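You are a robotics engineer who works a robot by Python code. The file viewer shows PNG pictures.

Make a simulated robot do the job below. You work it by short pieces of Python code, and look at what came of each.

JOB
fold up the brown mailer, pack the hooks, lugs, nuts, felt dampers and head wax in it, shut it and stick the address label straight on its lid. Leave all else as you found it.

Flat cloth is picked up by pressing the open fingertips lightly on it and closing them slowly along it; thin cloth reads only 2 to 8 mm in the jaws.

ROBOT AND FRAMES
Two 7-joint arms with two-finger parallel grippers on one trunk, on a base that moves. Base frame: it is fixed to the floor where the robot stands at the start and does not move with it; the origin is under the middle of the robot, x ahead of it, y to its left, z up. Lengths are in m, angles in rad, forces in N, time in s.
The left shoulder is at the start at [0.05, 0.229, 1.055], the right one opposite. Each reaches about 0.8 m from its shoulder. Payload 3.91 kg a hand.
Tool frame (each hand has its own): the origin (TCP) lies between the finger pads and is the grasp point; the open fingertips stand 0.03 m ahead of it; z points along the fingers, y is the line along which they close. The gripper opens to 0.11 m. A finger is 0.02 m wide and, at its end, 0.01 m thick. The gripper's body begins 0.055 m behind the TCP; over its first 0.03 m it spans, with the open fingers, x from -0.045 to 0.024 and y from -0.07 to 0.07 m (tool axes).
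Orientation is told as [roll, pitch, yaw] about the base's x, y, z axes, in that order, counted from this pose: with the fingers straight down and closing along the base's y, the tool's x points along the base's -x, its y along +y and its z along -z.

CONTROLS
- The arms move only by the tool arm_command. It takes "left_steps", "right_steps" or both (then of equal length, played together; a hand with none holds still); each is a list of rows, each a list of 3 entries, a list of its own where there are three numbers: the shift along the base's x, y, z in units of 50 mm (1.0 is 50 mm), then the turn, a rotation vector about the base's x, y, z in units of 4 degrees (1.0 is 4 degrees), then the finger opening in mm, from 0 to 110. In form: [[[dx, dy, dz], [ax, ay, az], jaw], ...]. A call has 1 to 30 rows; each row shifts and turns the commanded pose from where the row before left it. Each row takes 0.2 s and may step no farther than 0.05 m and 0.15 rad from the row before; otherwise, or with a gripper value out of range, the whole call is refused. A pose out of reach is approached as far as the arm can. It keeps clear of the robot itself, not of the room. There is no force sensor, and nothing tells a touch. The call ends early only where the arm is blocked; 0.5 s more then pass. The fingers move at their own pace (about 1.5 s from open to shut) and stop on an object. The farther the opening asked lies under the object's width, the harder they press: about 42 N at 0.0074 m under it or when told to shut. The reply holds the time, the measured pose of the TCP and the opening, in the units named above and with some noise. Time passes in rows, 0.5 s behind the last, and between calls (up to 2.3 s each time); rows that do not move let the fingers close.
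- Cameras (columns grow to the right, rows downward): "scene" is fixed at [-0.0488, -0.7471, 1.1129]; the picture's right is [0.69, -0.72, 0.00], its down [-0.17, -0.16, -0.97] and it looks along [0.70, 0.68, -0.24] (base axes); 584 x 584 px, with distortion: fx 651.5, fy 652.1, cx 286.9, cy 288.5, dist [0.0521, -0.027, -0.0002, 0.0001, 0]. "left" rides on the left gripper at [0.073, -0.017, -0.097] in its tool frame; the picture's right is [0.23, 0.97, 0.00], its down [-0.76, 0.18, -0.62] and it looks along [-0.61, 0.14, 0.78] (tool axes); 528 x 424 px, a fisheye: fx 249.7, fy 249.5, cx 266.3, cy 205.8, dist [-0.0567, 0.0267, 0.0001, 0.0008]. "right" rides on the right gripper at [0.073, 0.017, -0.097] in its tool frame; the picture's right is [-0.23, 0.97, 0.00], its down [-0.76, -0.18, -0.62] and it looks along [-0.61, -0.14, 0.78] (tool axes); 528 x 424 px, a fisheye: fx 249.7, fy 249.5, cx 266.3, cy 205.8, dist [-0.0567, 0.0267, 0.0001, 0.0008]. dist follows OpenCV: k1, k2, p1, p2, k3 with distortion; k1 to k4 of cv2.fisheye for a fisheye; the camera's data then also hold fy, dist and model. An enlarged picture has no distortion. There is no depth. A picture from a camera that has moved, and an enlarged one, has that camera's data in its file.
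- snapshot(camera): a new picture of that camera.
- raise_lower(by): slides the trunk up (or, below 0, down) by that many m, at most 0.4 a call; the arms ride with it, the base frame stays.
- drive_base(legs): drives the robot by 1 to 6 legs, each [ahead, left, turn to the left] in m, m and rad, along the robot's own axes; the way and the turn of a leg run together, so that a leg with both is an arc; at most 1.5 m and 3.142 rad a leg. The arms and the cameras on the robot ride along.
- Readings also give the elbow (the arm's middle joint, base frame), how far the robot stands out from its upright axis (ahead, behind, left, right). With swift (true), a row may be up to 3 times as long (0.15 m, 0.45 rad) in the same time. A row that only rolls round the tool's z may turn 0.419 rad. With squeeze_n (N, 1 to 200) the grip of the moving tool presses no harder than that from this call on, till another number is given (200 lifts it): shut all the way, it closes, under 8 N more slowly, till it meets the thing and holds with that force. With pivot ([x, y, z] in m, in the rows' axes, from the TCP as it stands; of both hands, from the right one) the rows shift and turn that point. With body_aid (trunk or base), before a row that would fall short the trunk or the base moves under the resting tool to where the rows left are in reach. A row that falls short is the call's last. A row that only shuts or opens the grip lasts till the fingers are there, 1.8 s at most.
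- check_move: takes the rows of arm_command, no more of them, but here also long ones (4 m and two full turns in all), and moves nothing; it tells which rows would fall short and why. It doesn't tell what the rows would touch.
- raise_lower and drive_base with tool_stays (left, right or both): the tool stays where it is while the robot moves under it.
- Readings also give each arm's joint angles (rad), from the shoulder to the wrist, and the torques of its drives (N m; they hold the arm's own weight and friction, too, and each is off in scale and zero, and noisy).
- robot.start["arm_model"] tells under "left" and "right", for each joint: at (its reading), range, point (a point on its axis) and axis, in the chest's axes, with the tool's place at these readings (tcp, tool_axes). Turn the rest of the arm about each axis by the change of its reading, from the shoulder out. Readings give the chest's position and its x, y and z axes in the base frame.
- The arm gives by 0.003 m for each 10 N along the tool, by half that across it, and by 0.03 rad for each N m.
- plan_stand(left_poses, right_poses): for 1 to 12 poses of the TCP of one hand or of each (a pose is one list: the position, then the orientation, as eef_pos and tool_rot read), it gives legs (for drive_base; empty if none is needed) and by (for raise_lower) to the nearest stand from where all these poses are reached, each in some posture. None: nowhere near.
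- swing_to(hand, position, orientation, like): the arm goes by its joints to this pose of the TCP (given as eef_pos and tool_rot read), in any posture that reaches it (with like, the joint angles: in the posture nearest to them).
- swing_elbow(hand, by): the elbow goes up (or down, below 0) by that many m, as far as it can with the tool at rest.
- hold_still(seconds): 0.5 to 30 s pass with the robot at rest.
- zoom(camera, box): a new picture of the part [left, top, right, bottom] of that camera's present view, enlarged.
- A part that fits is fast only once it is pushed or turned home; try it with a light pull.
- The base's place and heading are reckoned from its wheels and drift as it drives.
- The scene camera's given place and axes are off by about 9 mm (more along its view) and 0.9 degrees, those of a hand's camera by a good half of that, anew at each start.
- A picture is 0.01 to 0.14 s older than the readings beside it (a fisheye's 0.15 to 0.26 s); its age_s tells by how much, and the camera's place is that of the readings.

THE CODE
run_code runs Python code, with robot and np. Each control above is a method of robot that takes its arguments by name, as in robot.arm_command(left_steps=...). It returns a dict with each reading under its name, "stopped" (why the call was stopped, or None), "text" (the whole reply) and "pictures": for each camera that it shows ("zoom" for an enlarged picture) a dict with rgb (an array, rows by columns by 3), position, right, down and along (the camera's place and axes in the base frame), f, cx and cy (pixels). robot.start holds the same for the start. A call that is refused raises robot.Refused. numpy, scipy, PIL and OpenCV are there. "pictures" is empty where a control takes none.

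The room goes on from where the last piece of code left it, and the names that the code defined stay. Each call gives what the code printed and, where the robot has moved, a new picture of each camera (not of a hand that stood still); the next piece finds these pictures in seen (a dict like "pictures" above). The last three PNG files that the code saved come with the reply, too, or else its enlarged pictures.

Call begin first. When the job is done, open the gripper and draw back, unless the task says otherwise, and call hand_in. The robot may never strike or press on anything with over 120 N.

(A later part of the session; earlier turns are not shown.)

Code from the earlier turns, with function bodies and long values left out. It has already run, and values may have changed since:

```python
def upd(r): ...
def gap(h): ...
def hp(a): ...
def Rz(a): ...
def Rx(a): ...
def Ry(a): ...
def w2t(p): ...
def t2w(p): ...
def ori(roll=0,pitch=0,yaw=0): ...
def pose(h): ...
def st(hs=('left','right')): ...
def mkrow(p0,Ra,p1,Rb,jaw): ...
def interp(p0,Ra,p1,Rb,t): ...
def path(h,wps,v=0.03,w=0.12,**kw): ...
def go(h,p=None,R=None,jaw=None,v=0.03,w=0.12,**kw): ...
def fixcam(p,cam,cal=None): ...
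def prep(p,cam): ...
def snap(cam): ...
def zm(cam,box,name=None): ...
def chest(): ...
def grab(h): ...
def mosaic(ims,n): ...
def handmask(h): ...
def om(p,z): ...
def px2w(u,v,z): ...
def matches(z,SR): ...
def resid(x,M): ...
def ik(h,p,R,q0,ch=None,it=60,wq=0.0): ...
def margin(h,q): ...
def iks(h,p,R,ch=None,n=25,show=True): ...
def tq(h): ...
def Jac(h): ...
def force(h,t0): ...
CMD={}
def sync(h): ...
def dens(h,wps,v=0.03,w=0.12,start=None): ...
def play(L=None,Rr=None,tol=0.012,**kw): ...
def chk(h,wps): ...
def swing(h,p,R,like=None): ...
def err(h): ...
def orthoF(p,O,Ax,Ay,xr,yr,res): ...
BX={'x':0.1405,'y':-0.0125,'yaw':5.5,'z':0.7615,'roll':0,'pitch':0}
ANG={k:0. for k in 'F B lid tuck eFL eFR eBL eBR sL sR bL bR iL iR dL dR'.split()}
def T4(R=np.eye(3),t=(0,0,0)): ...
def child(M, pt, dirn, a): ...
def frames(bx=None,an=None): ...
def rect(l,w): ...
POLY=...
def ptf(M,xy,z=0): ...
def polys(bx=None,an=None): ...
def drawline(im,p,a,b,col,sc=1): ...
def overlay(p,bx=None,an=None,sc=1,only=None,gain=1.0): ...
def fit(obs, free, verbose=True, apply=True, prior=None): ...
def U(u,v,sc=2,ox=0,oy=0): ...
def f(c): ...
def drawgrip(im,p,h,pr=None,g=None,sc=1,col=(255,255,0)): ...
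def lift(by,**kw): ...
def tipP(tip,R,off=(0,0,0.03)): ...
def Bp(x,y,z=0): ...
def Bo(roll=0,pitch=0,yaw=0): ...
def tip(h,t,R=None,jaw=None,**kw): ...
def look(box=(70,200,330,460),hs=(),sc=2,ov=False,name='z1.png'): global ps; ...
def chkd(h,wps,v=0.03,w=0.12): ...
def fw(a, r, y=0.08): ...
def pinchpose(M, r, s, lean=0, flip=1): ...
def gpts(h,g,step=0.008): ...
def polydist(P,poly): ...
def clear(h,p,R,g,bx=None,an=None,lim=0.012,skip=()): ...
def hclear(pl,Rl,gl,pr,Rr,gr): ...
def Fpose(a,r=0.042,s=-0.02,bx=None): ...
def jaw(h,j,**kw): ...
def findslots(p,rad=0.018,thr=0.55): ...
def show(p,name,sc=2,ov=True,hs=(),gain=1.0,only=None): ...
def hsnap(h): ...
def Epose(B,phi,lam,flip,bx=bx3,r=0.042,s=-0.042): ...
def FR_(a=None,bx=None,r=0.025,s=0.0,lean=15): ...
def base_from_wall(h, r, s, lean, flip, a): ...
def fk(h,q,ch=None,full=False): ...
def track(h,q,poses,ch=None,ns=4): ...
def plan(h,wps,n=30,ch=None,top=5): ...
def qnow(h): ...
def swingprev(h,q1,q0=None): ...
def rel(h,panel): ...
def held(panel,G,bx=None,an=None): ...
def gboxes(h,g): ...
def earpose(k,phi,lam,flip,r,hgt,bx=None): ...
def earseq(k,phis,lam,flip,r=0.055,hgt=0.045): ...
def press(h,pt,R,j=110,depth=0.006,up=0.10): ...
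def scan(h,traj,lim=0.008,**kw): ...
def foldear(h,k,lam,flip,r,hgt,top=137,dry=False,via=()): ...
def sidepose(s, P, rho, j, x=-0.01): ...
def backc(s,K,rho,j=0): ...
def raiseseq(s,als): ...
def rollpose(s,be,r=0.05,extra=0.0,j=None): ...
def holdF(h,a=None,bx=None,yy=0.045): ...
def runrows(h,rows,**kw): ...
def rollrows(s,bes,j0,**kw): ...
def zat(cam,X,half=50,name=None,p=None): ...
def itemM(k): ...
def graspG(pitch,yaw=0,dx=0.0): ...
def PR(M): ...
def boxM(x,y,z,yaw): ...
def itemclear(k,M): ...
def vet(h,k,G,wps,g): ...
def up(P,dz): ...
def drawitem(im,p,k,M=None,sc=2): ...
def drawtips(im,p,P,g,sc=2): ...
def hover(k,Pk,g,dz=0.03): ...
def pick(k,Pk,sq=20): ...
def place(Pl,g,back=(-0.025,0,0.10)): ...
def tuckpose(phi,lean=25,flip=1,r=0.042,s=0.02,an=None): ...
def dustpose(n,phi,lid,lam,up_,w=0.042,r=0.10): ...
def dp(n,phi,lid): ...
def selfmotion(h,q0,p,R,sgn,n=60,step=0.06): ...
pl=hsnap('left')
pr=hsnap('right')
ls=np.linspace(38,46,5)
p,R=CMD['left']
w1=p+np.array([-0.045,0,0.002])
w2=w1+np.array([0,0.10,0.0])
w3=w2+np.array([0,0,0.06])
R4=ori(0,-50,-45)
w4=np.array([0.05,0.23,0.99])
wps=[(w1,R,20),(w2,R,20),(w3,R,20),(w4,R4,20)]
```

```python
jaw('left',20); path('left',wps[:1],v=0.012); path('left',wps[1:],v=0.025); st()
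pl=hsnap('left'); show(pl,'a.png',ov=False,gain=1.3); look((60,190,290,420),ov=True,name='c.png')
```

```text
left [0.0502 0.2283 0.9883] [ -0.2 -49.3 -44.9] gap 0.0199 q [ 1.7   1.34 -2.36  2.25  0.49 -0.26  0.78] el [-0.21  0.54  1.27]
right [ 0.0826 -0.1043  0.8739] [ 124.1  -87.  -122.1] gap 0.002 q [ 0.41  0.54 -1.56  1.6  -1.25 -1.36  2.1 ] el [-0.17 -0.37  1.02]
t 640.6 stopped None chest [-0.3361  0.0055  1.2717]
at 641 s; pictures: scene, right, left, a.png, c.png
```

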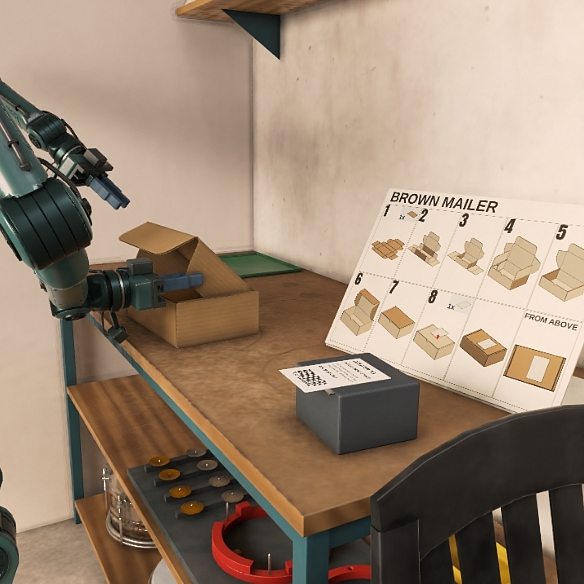

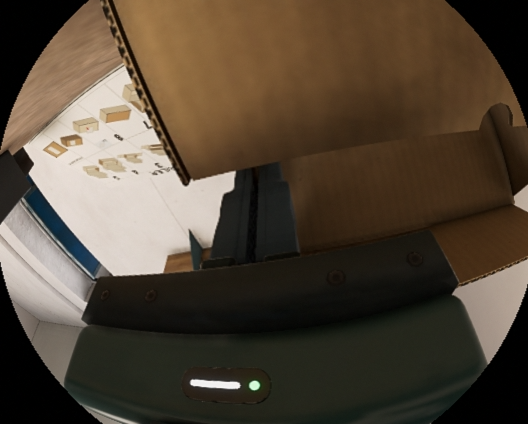

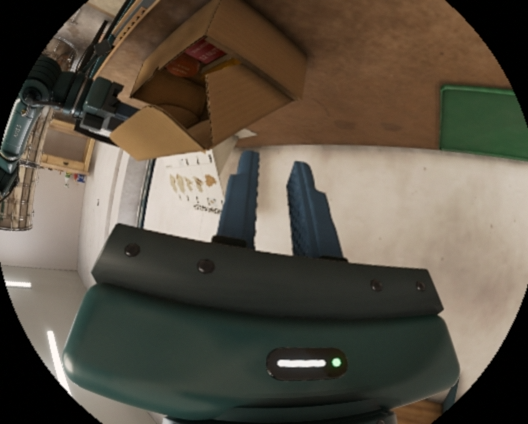

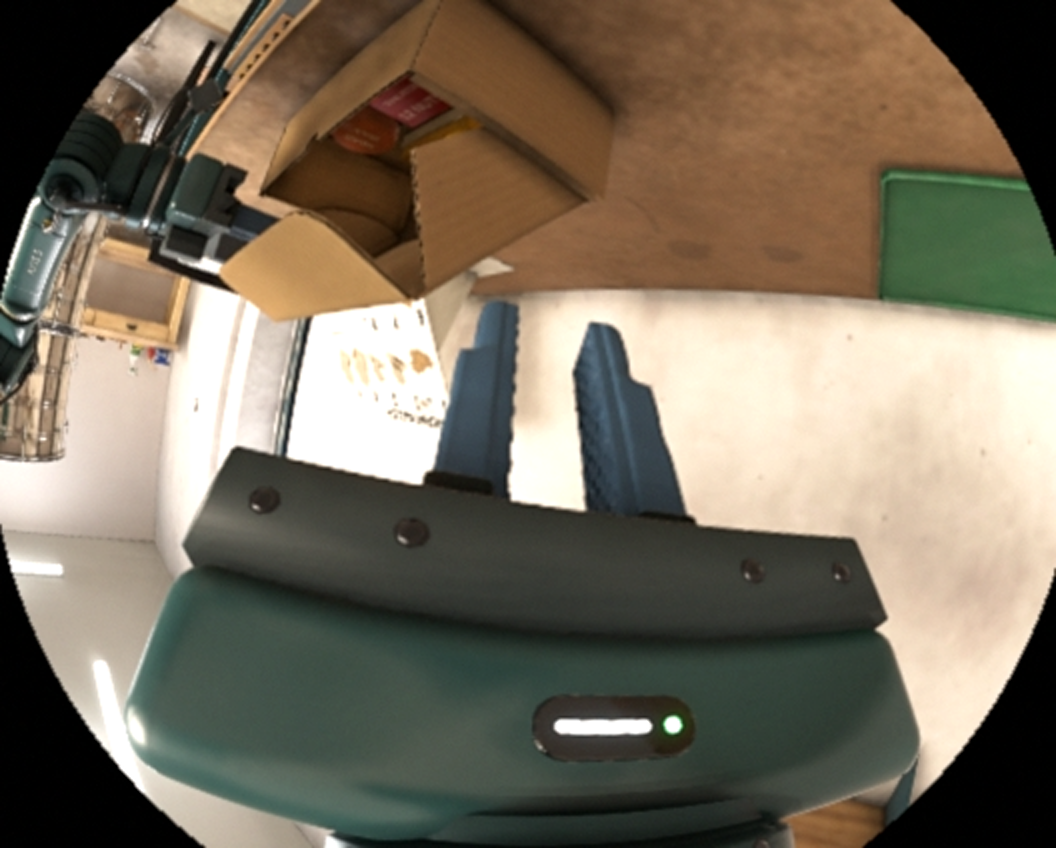

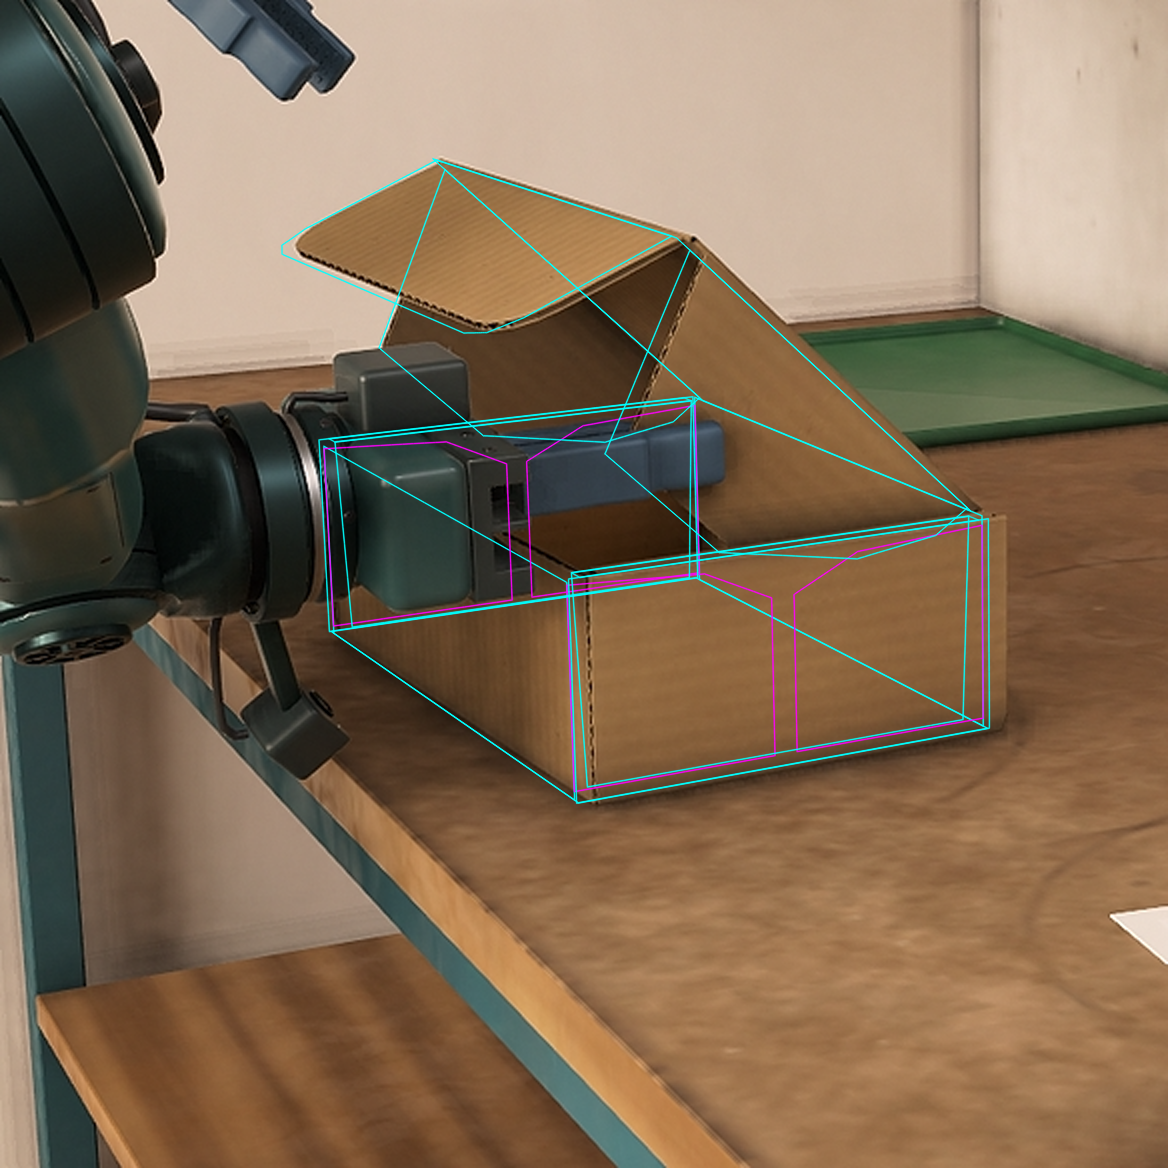

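```python
print({k:np.round(POLY[k],4).tolist() for k in ('F','sR','sL','lid','tuck','dR','B')})
show(pl,'a.png',ov=True,gain=1.3)
```

```text
{'F': [[0.0, -0.12], [0.076, -0.12], [0.076, 0.12], [0.0, 0.12]], 'sR': [[0.0, -0.08], [0.078, -0.08], [0.078, 0.08], [0.0, 0.08]], 'sL': [[0.0, -0.08], [0.078, -0.08], [0.078, 0.08], [0.0, 0.08]], 'lid': [[0.0, -0.112], [0.1555, -0.112], [0.1555, 0.112], [0.0, 0.112]], 'tuck': [[0.0, -0.108], [0.058, -0.108], [0.07, -0.103], [0.074, -0.092], [0.074, 0.092], [0.07, 0.103], [0.058, 0.108], [0.0, 0.108]], 'dR': [[0.0, 0.002], [0.015, 0.005], [0.04, 0.024], [0.07, 0.068], [0.07, 0.125], [0.0, 0.149]], 'B': [[0.0, -0.12], [0.0785, -0.12], [0.0785, 0.12], [0.0, 0.12]]}
at 641 s; pictures: a.png
```

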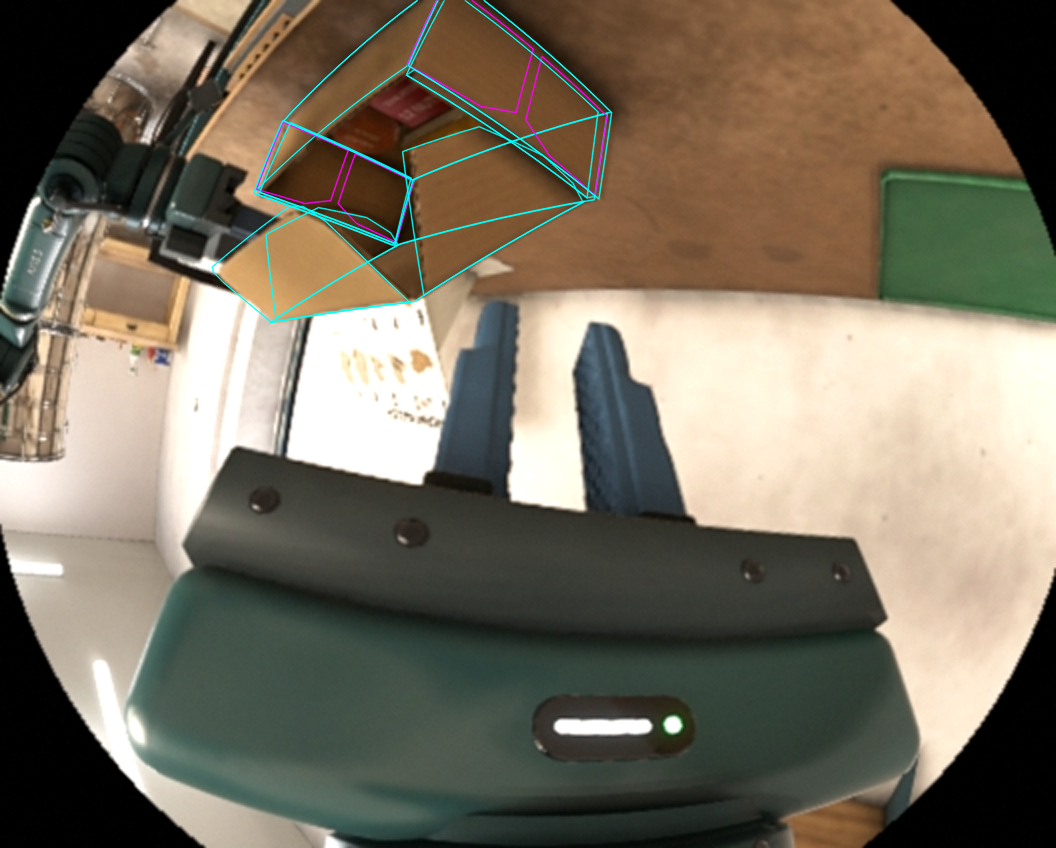

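```python
BX['x']+=0.003; BX['y']-=0.002; BX['yaw']+=0.6; ANG['dL']=ANG['dR']=89
def lidpose(lid,r=0.125,pitch=0,off=0.0,s=0.0):
    M=frames(None,{'lid':lid})['lid']; c=ptf(M,(r,s),-0.0015-off)[0]; R=Bo(0,pitch,0)
    return c-R@np.array([0.01,0,0.03]),R
def tkpose(lid,f,d,pitch=-60,off=0.0,s=0.0):
    M=frames(None,{'lid':lid,'tuck':f})['tuck']; c=ptf(M,(d,s),-0.0015-off)[0]; R=Bo(0,pitch,0); n=M[:3,2]
    e=0.01 if R[:,0]@n>0 else -0.01
    return c-R@np.array([e,0,0.03]),R
for lid,f,d in ((55,67,0.05),(55,90,0.05),(55,111,0.055),(63,111,0.045),(68,106,0.033)):
    a=lidpose(lid); b=tkpose(lid,f,d,-65)
    print(lid,f,np.round(a[0],3),np.round(b[0],3),hclear(*a,90,*b,70),clear('left',*a,90,an={'lid':lid,'tuck':f},lim=0.02),clear('right',*b,70,an={'lid':lid,'tuck':f},lim=0.02))
a=lidpose(46,off=0.003)
wl=[(np.array([0.10,0.17,1.04]),Bo(0,-15,-20),90),(a[0]+[0,0,0.05],a[1],90),(*a,90)]
print(scan('left',dens('left',wl,0.01,0.05),lim=0.02)); print(chkd('left',wl+[(*lidpose(l),90) for l in (55,63,70,80,90)])[:300])
```

```text
55 67 [0.115 0.003 0.943] [ 0.014 -0.005  0.926] (53, 'cam', 'back') {'lid': (0, 'tip+')} {'tuck': (0, 'tip+')}
55 90 [0.115 0.003 0.943] [ 0.027 -0.004  0.911] (48, 'tip+', 'tip+') {'lid': (0, 'tip+')} {'tuck': (0, 'tip+')}
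55 111 [0.115 0.003 0.943] [ 0.033 -0.003  0.88 ] (55, 'tip+', 'tip+') {'lid': (0, 'tip+')} {'tuck': (0, 'tip+')}
63 111 [0.106 0.002 0.928] [ 0.031 -0.004  0.87 ] (47, 'tip+', 'tip+') {'lid': (0, 'tip+')} {'F': (10, 'tip+'), 'tuck': (0, 'tip-')}
68 106 [0.101 0.002 0.918] [ 0.027 -0.004  0.869] (41, 'tip-', 'tip-') {'lid': (0, 'tip+')} {'F': (9, 'tip+'), 'tuck': (0, 'tip+')}
{'lid': (3, 'tip+', 38)}
every row is in reach
at 641 s; pictures: scene
```

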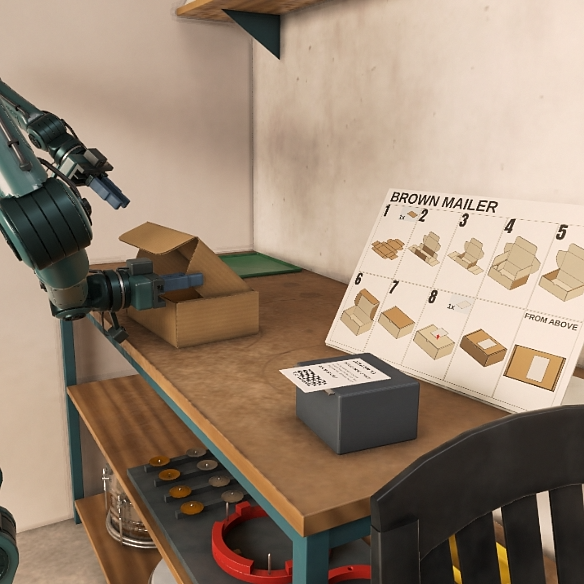

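```python
upd(robot.swing_elbow(hand='left',by=-0.07)); print(np.round(qnow('left'),2))
path('left',wl[:2],v=0.025); st()
path('left',wl[2:],v=0.01); print(err('left'))
pl=hsnap('left'); show(pl,'a.png',ov=True); look((60,160,320,420),ov=True,name='c.png')
```

```text
[ 0.38  1.36 -0.92  2.24  0.94 -0.45  0.18]
left [1.3080e-01 9.0000e-04 1.0079e+00] [0.3 0.6 4.5] gap 0.0903 q [ 1.13  0.14 -1.2   1.43  1.09 -1.79  1.23] el [-0.01  0.26  1.14]
right [ 0.0826 -0.1042  0.874 ] [ 124.6  -86.9 -122.4] gap 0.002 q [ 0.41  0.54 -1.56  1.61 -1.25 -1.36  2.09] el [-0.17 -0.36  1.02]
t 646.8 stopped None chest [-0.3354  0.0066  1.2709]
(array([-1.5, -2.5, -1.2]), array([ 0.1,  0.5, -0.2]))
at 649 s; pictures: scene, left, a.png, c.png
```

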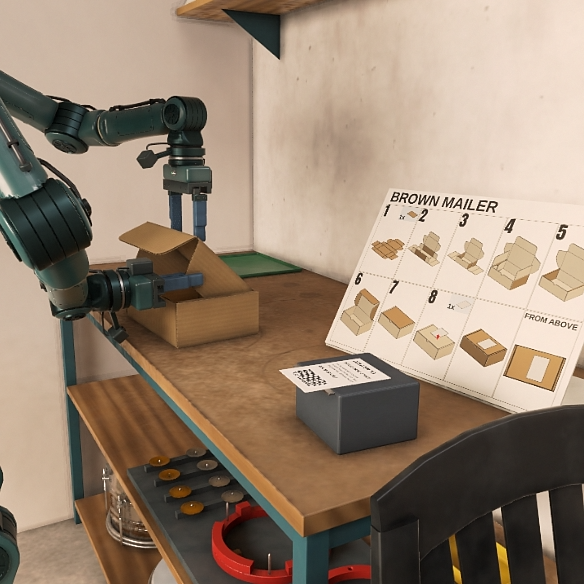

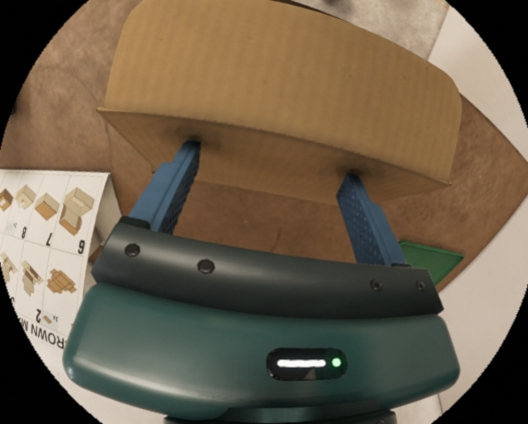

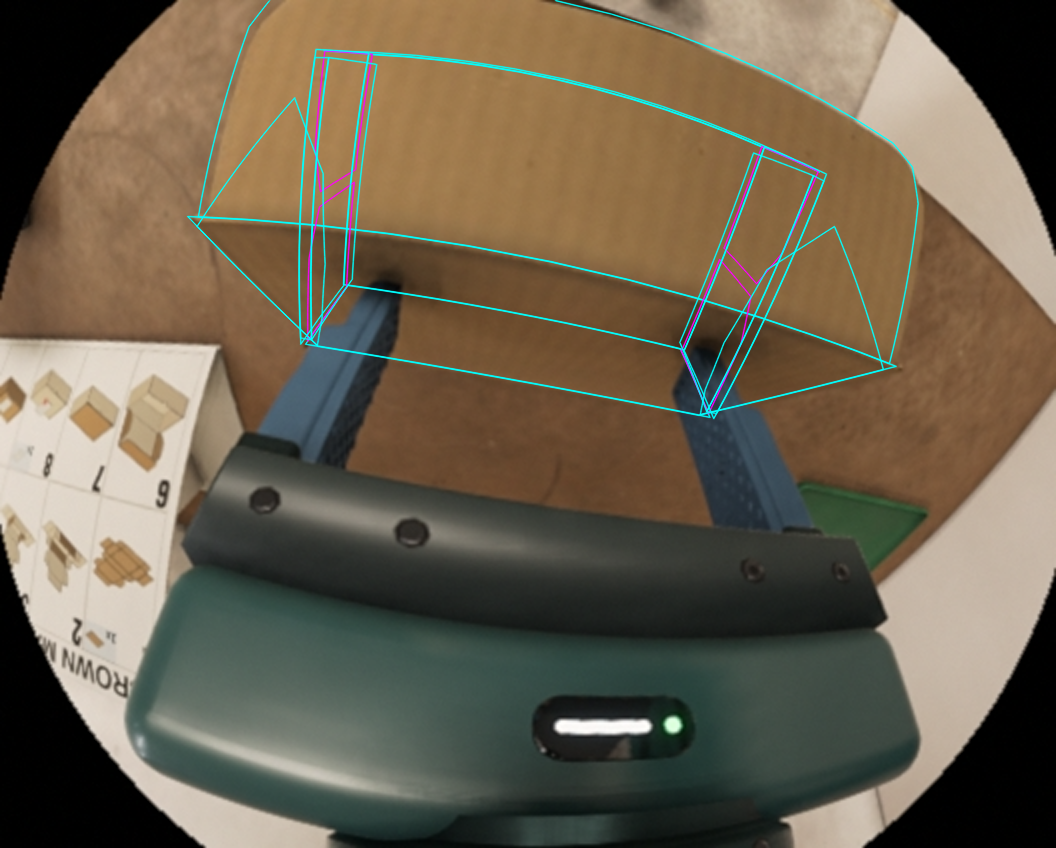

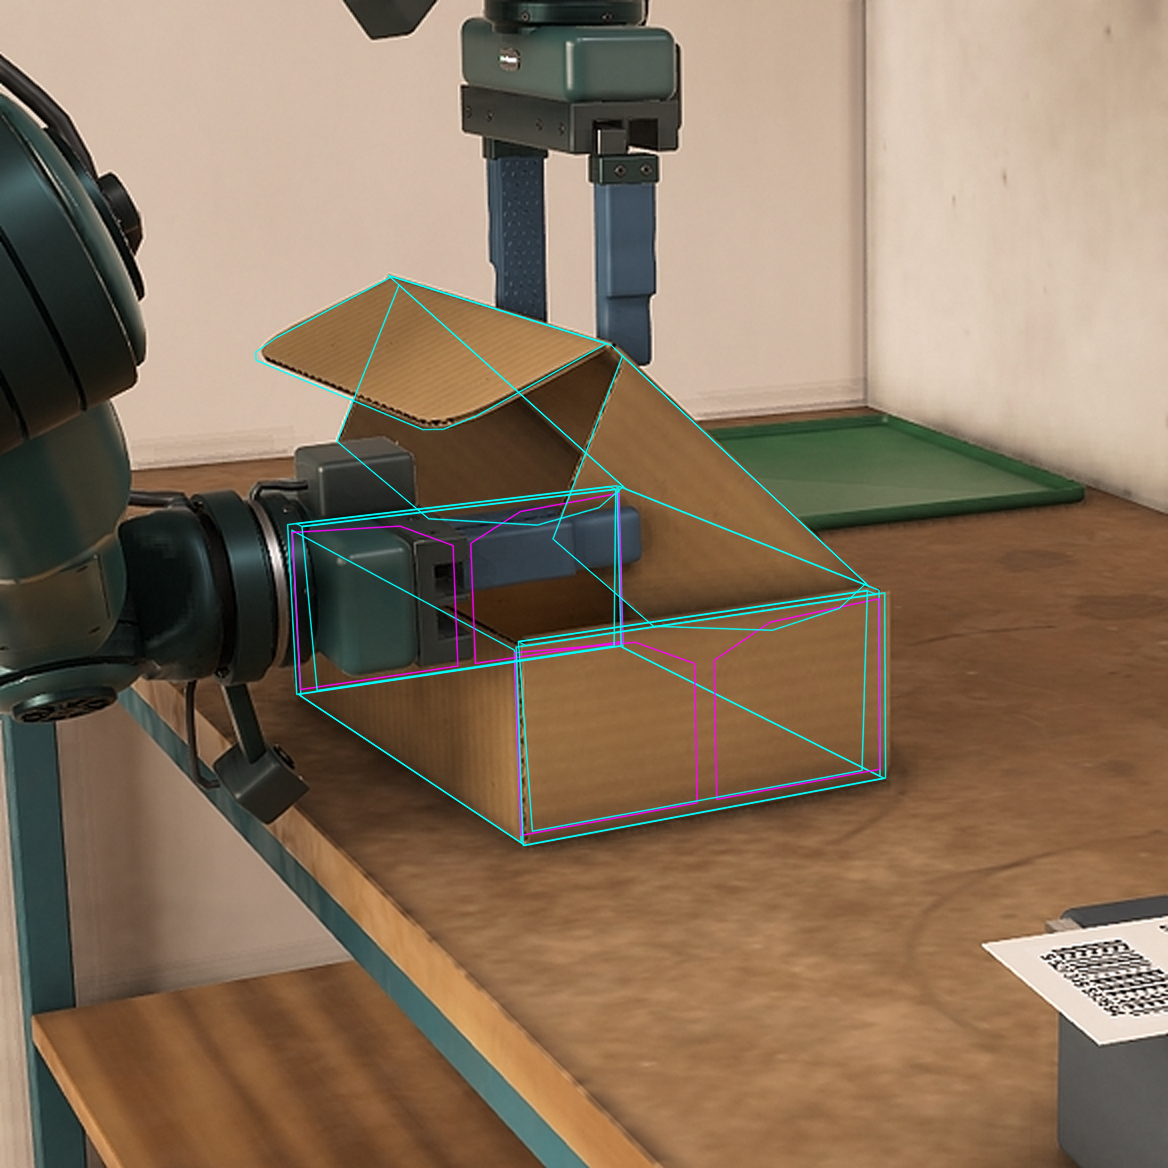

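```python
p,R=CMD['right']
w1=p+np.array([-0.048,0,0.003]); w2=w1+np.array([0,-0.10,0.0]); w3=w2+np.array([0,0,0.05])
b=tkpose(55,67,0.05,-65,off=0.03)
wps=[(w1,R,20),(w2,R,20),(w3,R,20),(np.array([0.0,-0.17,0.96]),b[1],70)]
print(scan('right',dens('right',wps,0.01,0.05),lim=0.015)); t=chkd('right',wps+[(*b,70)]+[(*tkpose(l,f,d,-65),70) for l,f,d in ((55,67,0.05),(55,90,0.05),(55,111,0.055),(63,111,0.045),(68,106,0.033))]); print(t[:500])
if t.startswith('every'):
    jaw('right',20); path('right',wps[:1],v=0.012); path('right',wps[1:],v=0.025)
    play([(*lidpose(a),90) for a in (47,49,51,53,55)]); ANG['lid']=55; st()
    pl=hsnap('left'); pr=hsnap('right'); show(pl,'a.png',ov=True); show(pr,'b.png',ov=True); look((60,160,320,420),ov=True,name='c.png')
```

```text
{'dR': (0, 'tip-', 1)}
every row is in reach
left [0.1144 0.0023 0.9426] [-0.1  0.6  4.4] gap 0.0903 q [ 1.03  0.16 -1.28  1.42  1.02 -1.66  1.23] el [-0.02  0.27  1.11]
right [ 0.0024 -0.1687  0.9577] [  0.5 -64.8   3.7] gap 0.0703 q [ 0.44  1.01 -1.55  2.38 -0.69 -1.35  1.66] el [-0.2  -0.47  1.11]
t 654.8 stopped None chest [-0.3354  0.0053  1.2701]
at 656 s; pictures: scene, right, left, a.png, b.png, c.png
```

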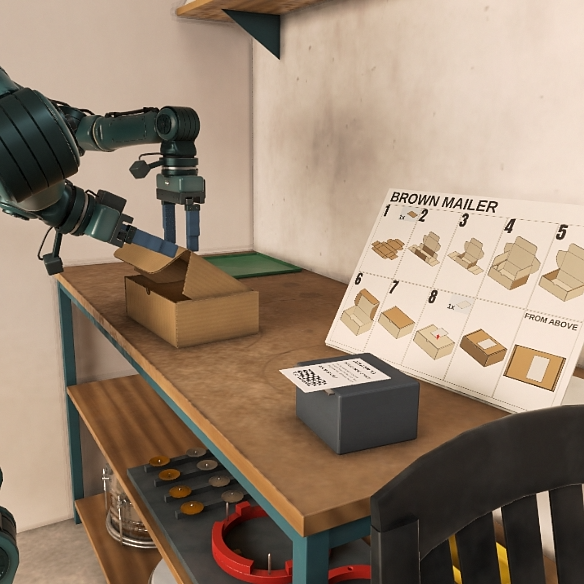

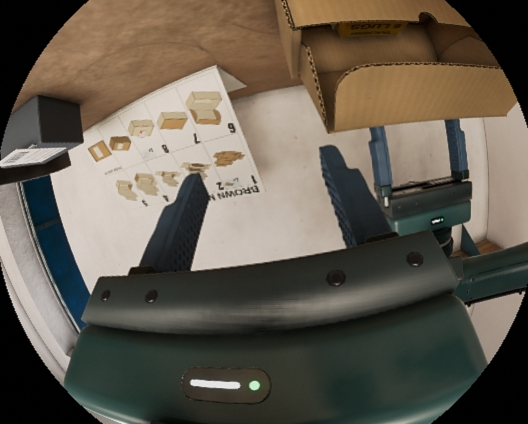

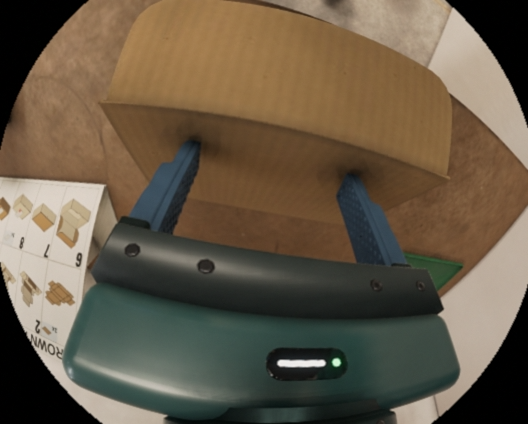

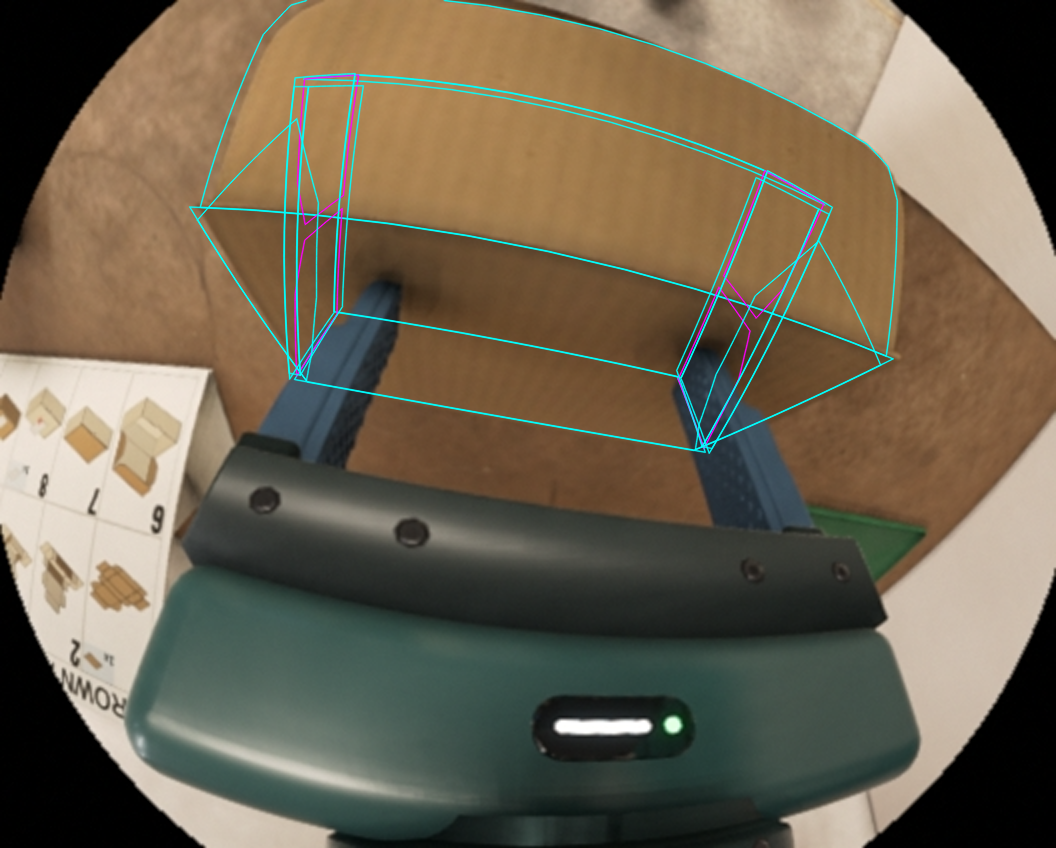

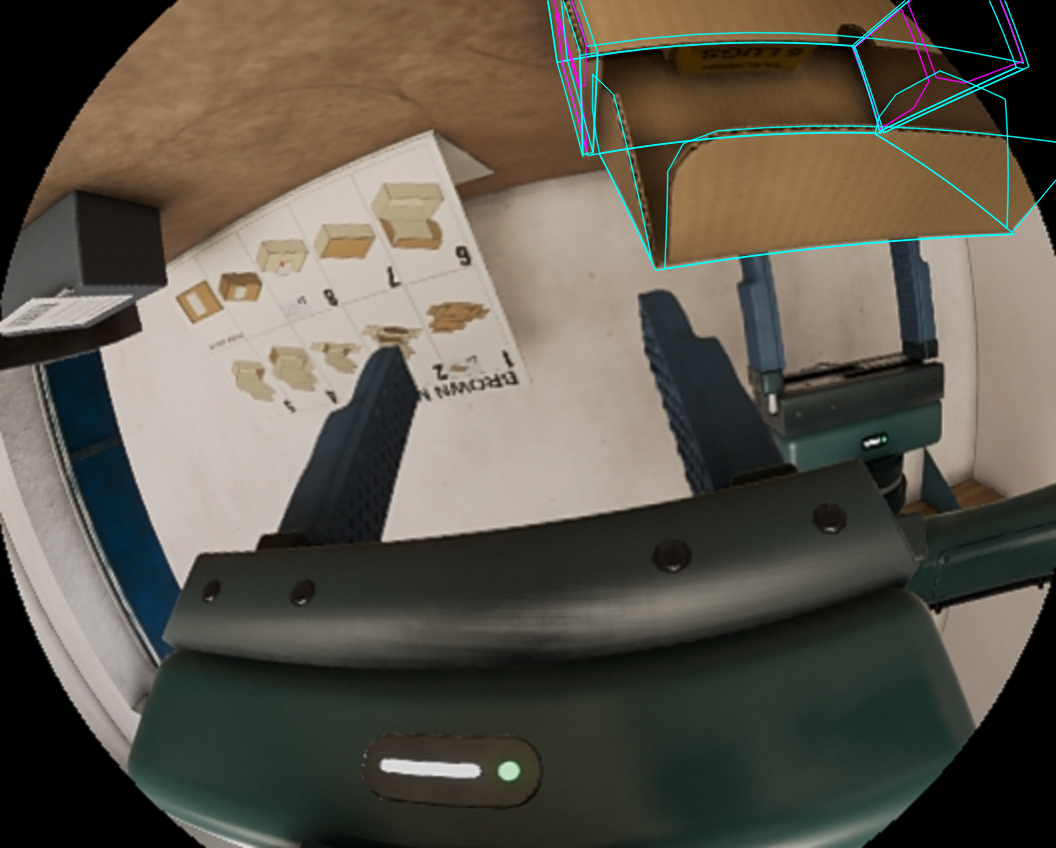

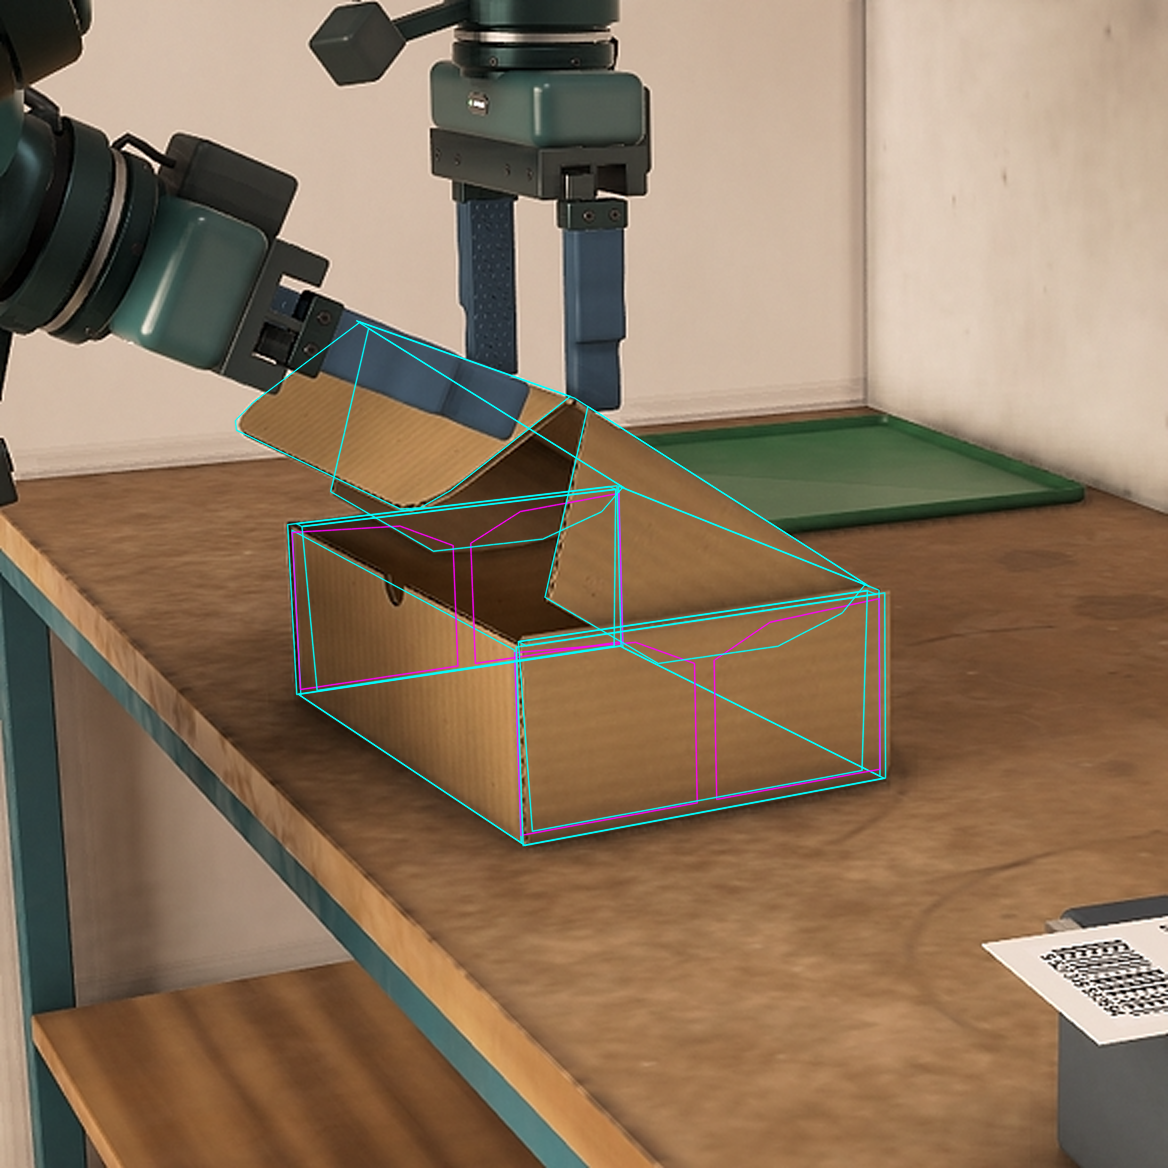

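```python
b=tkpose(55,67,0.052,-65,off=0.02)
wps=[(*b,70)]
print(scan('right',dens('right',wps,0.01,0.05),lim=0.015), min(hclear(*CMD['left'],90,q[0],q[1],70) for q in dens('right',wps,0.02,0.1)))
path('right',wps,v=0.025)
path('right',[(*tkpose(55,f,0.052,-65),70) for f in (67,74,81,88,95)],v=0.008); print(err('right'),err('left'))
ANG['tuck']=95
pl=hsnap('left'); pr=hsnap('right'); show(pl,'a.png',ov=True); show(pr,'b.png',ov=True); look((80,190,280,390),ov=True,name='c.png')
```

```text
{} (52, 'cam', 'back')
(array([ 1.9,  0.3, -0.1]), array([0.5, 0.1, 0.1])) (array([-0.7, -1.6, -1.4]), array([-0.2,  0.4, -0.1]))
at 660 s; pictures: scene, right, a.png, b.png, c.png
```

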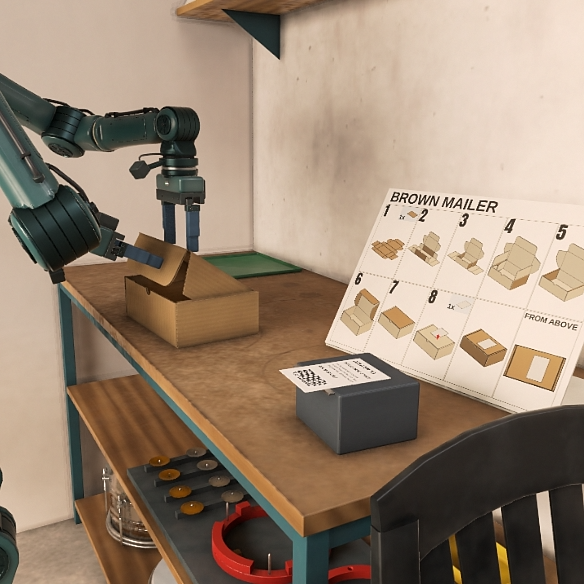

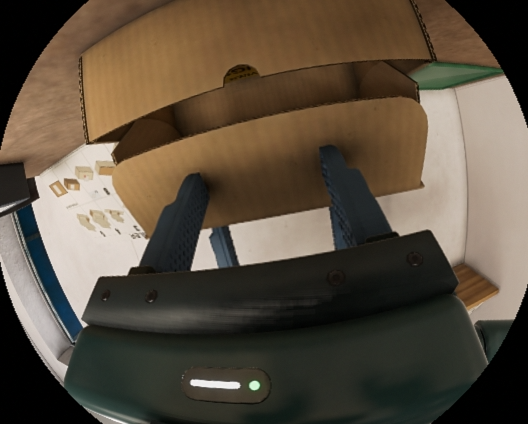

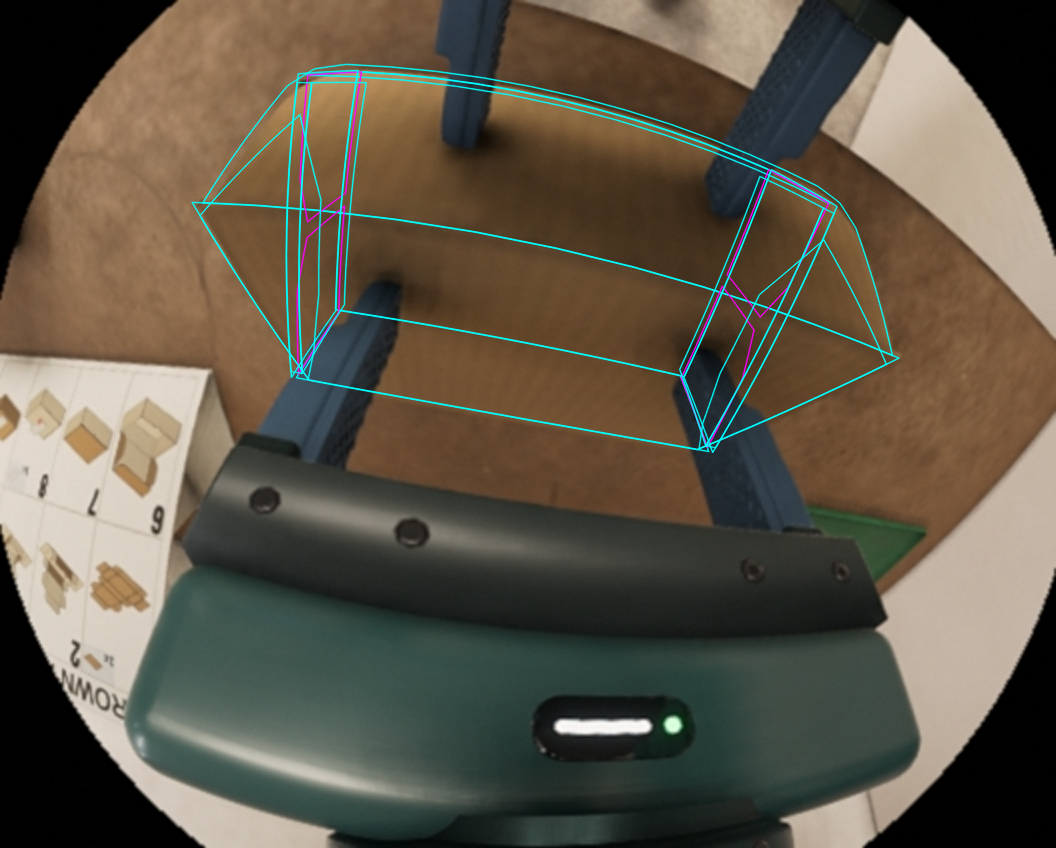

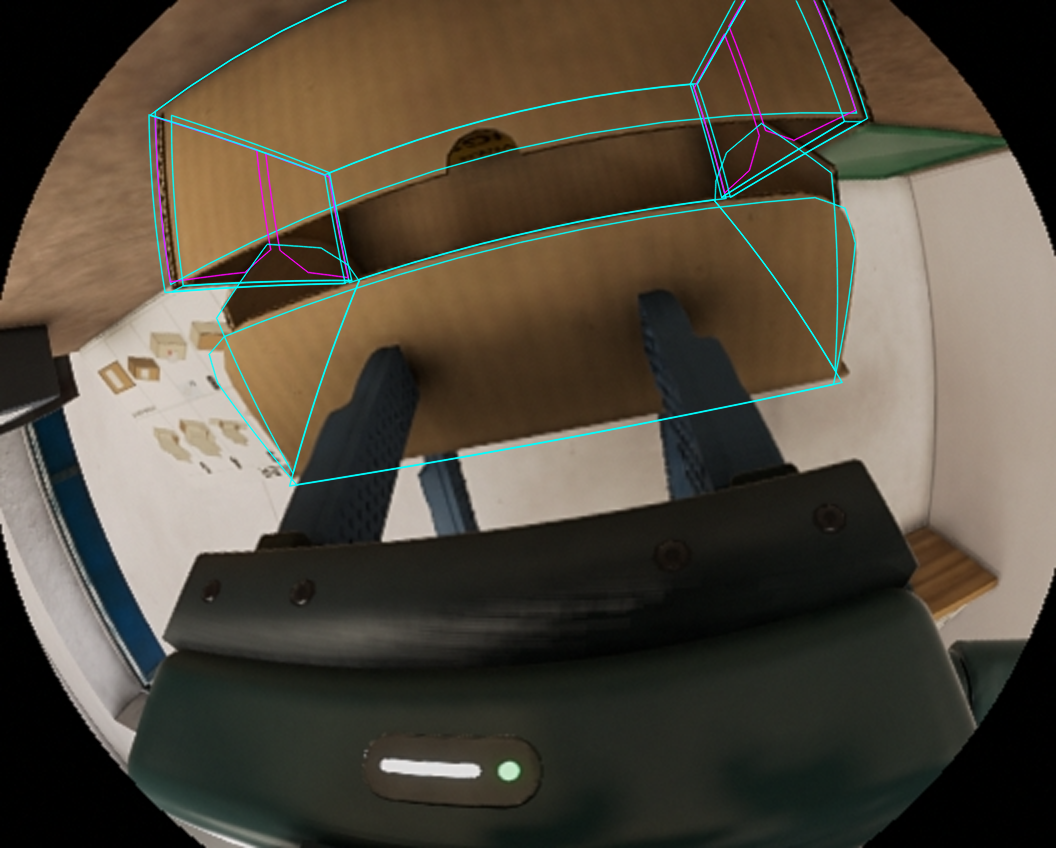

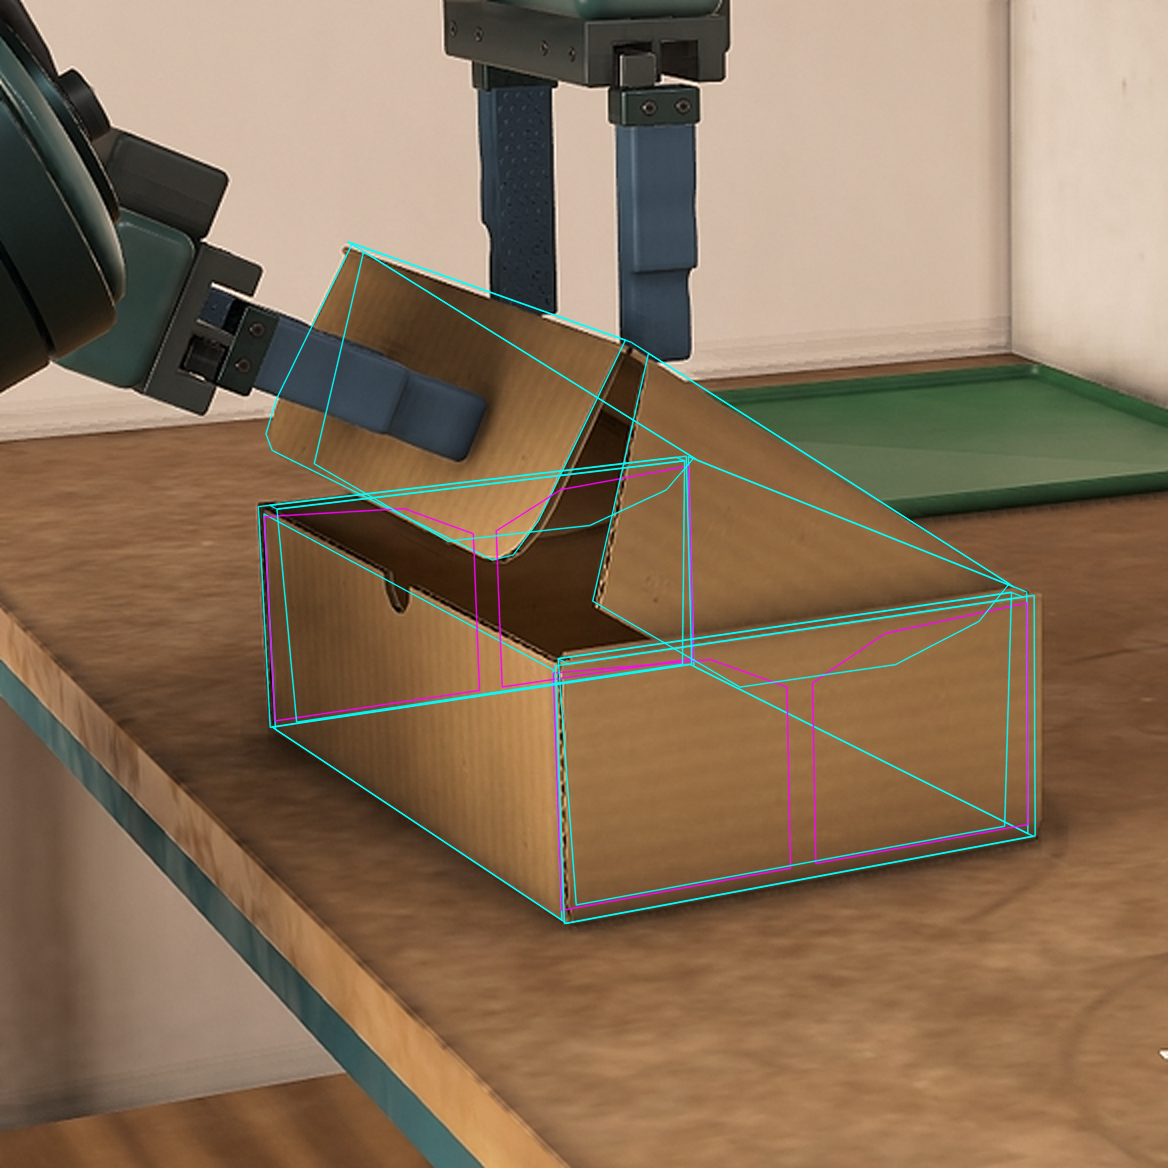

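```python
seq=[(55,99,0.054),(55,103,0.038),(55,107,0.040),(55,110,0.042),(57,110,0.042),(58.5,110,0.042),(60,110,0.041)]
Lt=[(*lidpose(l),90) for l,f,d in seq]; Rt=[(*tkpose(l,f,d,-65),70) for l,f,d in seq]
print(np.round([q[0] for q in Rt],4), np.round(CMD['right'][0],4))
play(Lt,Rt); ANG['lid']=60; ANG['tuck']=110; print(err('right'),err('left'))
pl=hsnap('left'); pr=hsnap('right'); show(pl,'a.png',ov=False,gain=1.4); show(pr,'b.png',ov=False); look((100,220,270,370),ov=False,name='c.png')
```

```text
[[ 0.0317 -0.0036  0.9031]
 [ 0.0326 -0.0036  0.8981]
 [ 0.0344 -0.0034  0.8952]
 [ 0.0359 -0.0033  0.8926]
 [ 0.0343 -0.0034  0.8877]
 [ 0.0332 -0.0035  0.884 ]
 [ 0.0323 -0.0036  0.8812]] [ 0.0294 -0.0038  0.9066]
(array([1.1, 1. , 0.6]), array([ 0.4, -0.1, -0.1])) (array([ 1.2, -2.3,  0.2]), array([-0.1,  0.5, -0.1]))
at 663 s; pictures: scene, right, left, a.png, b.png, c.png
```

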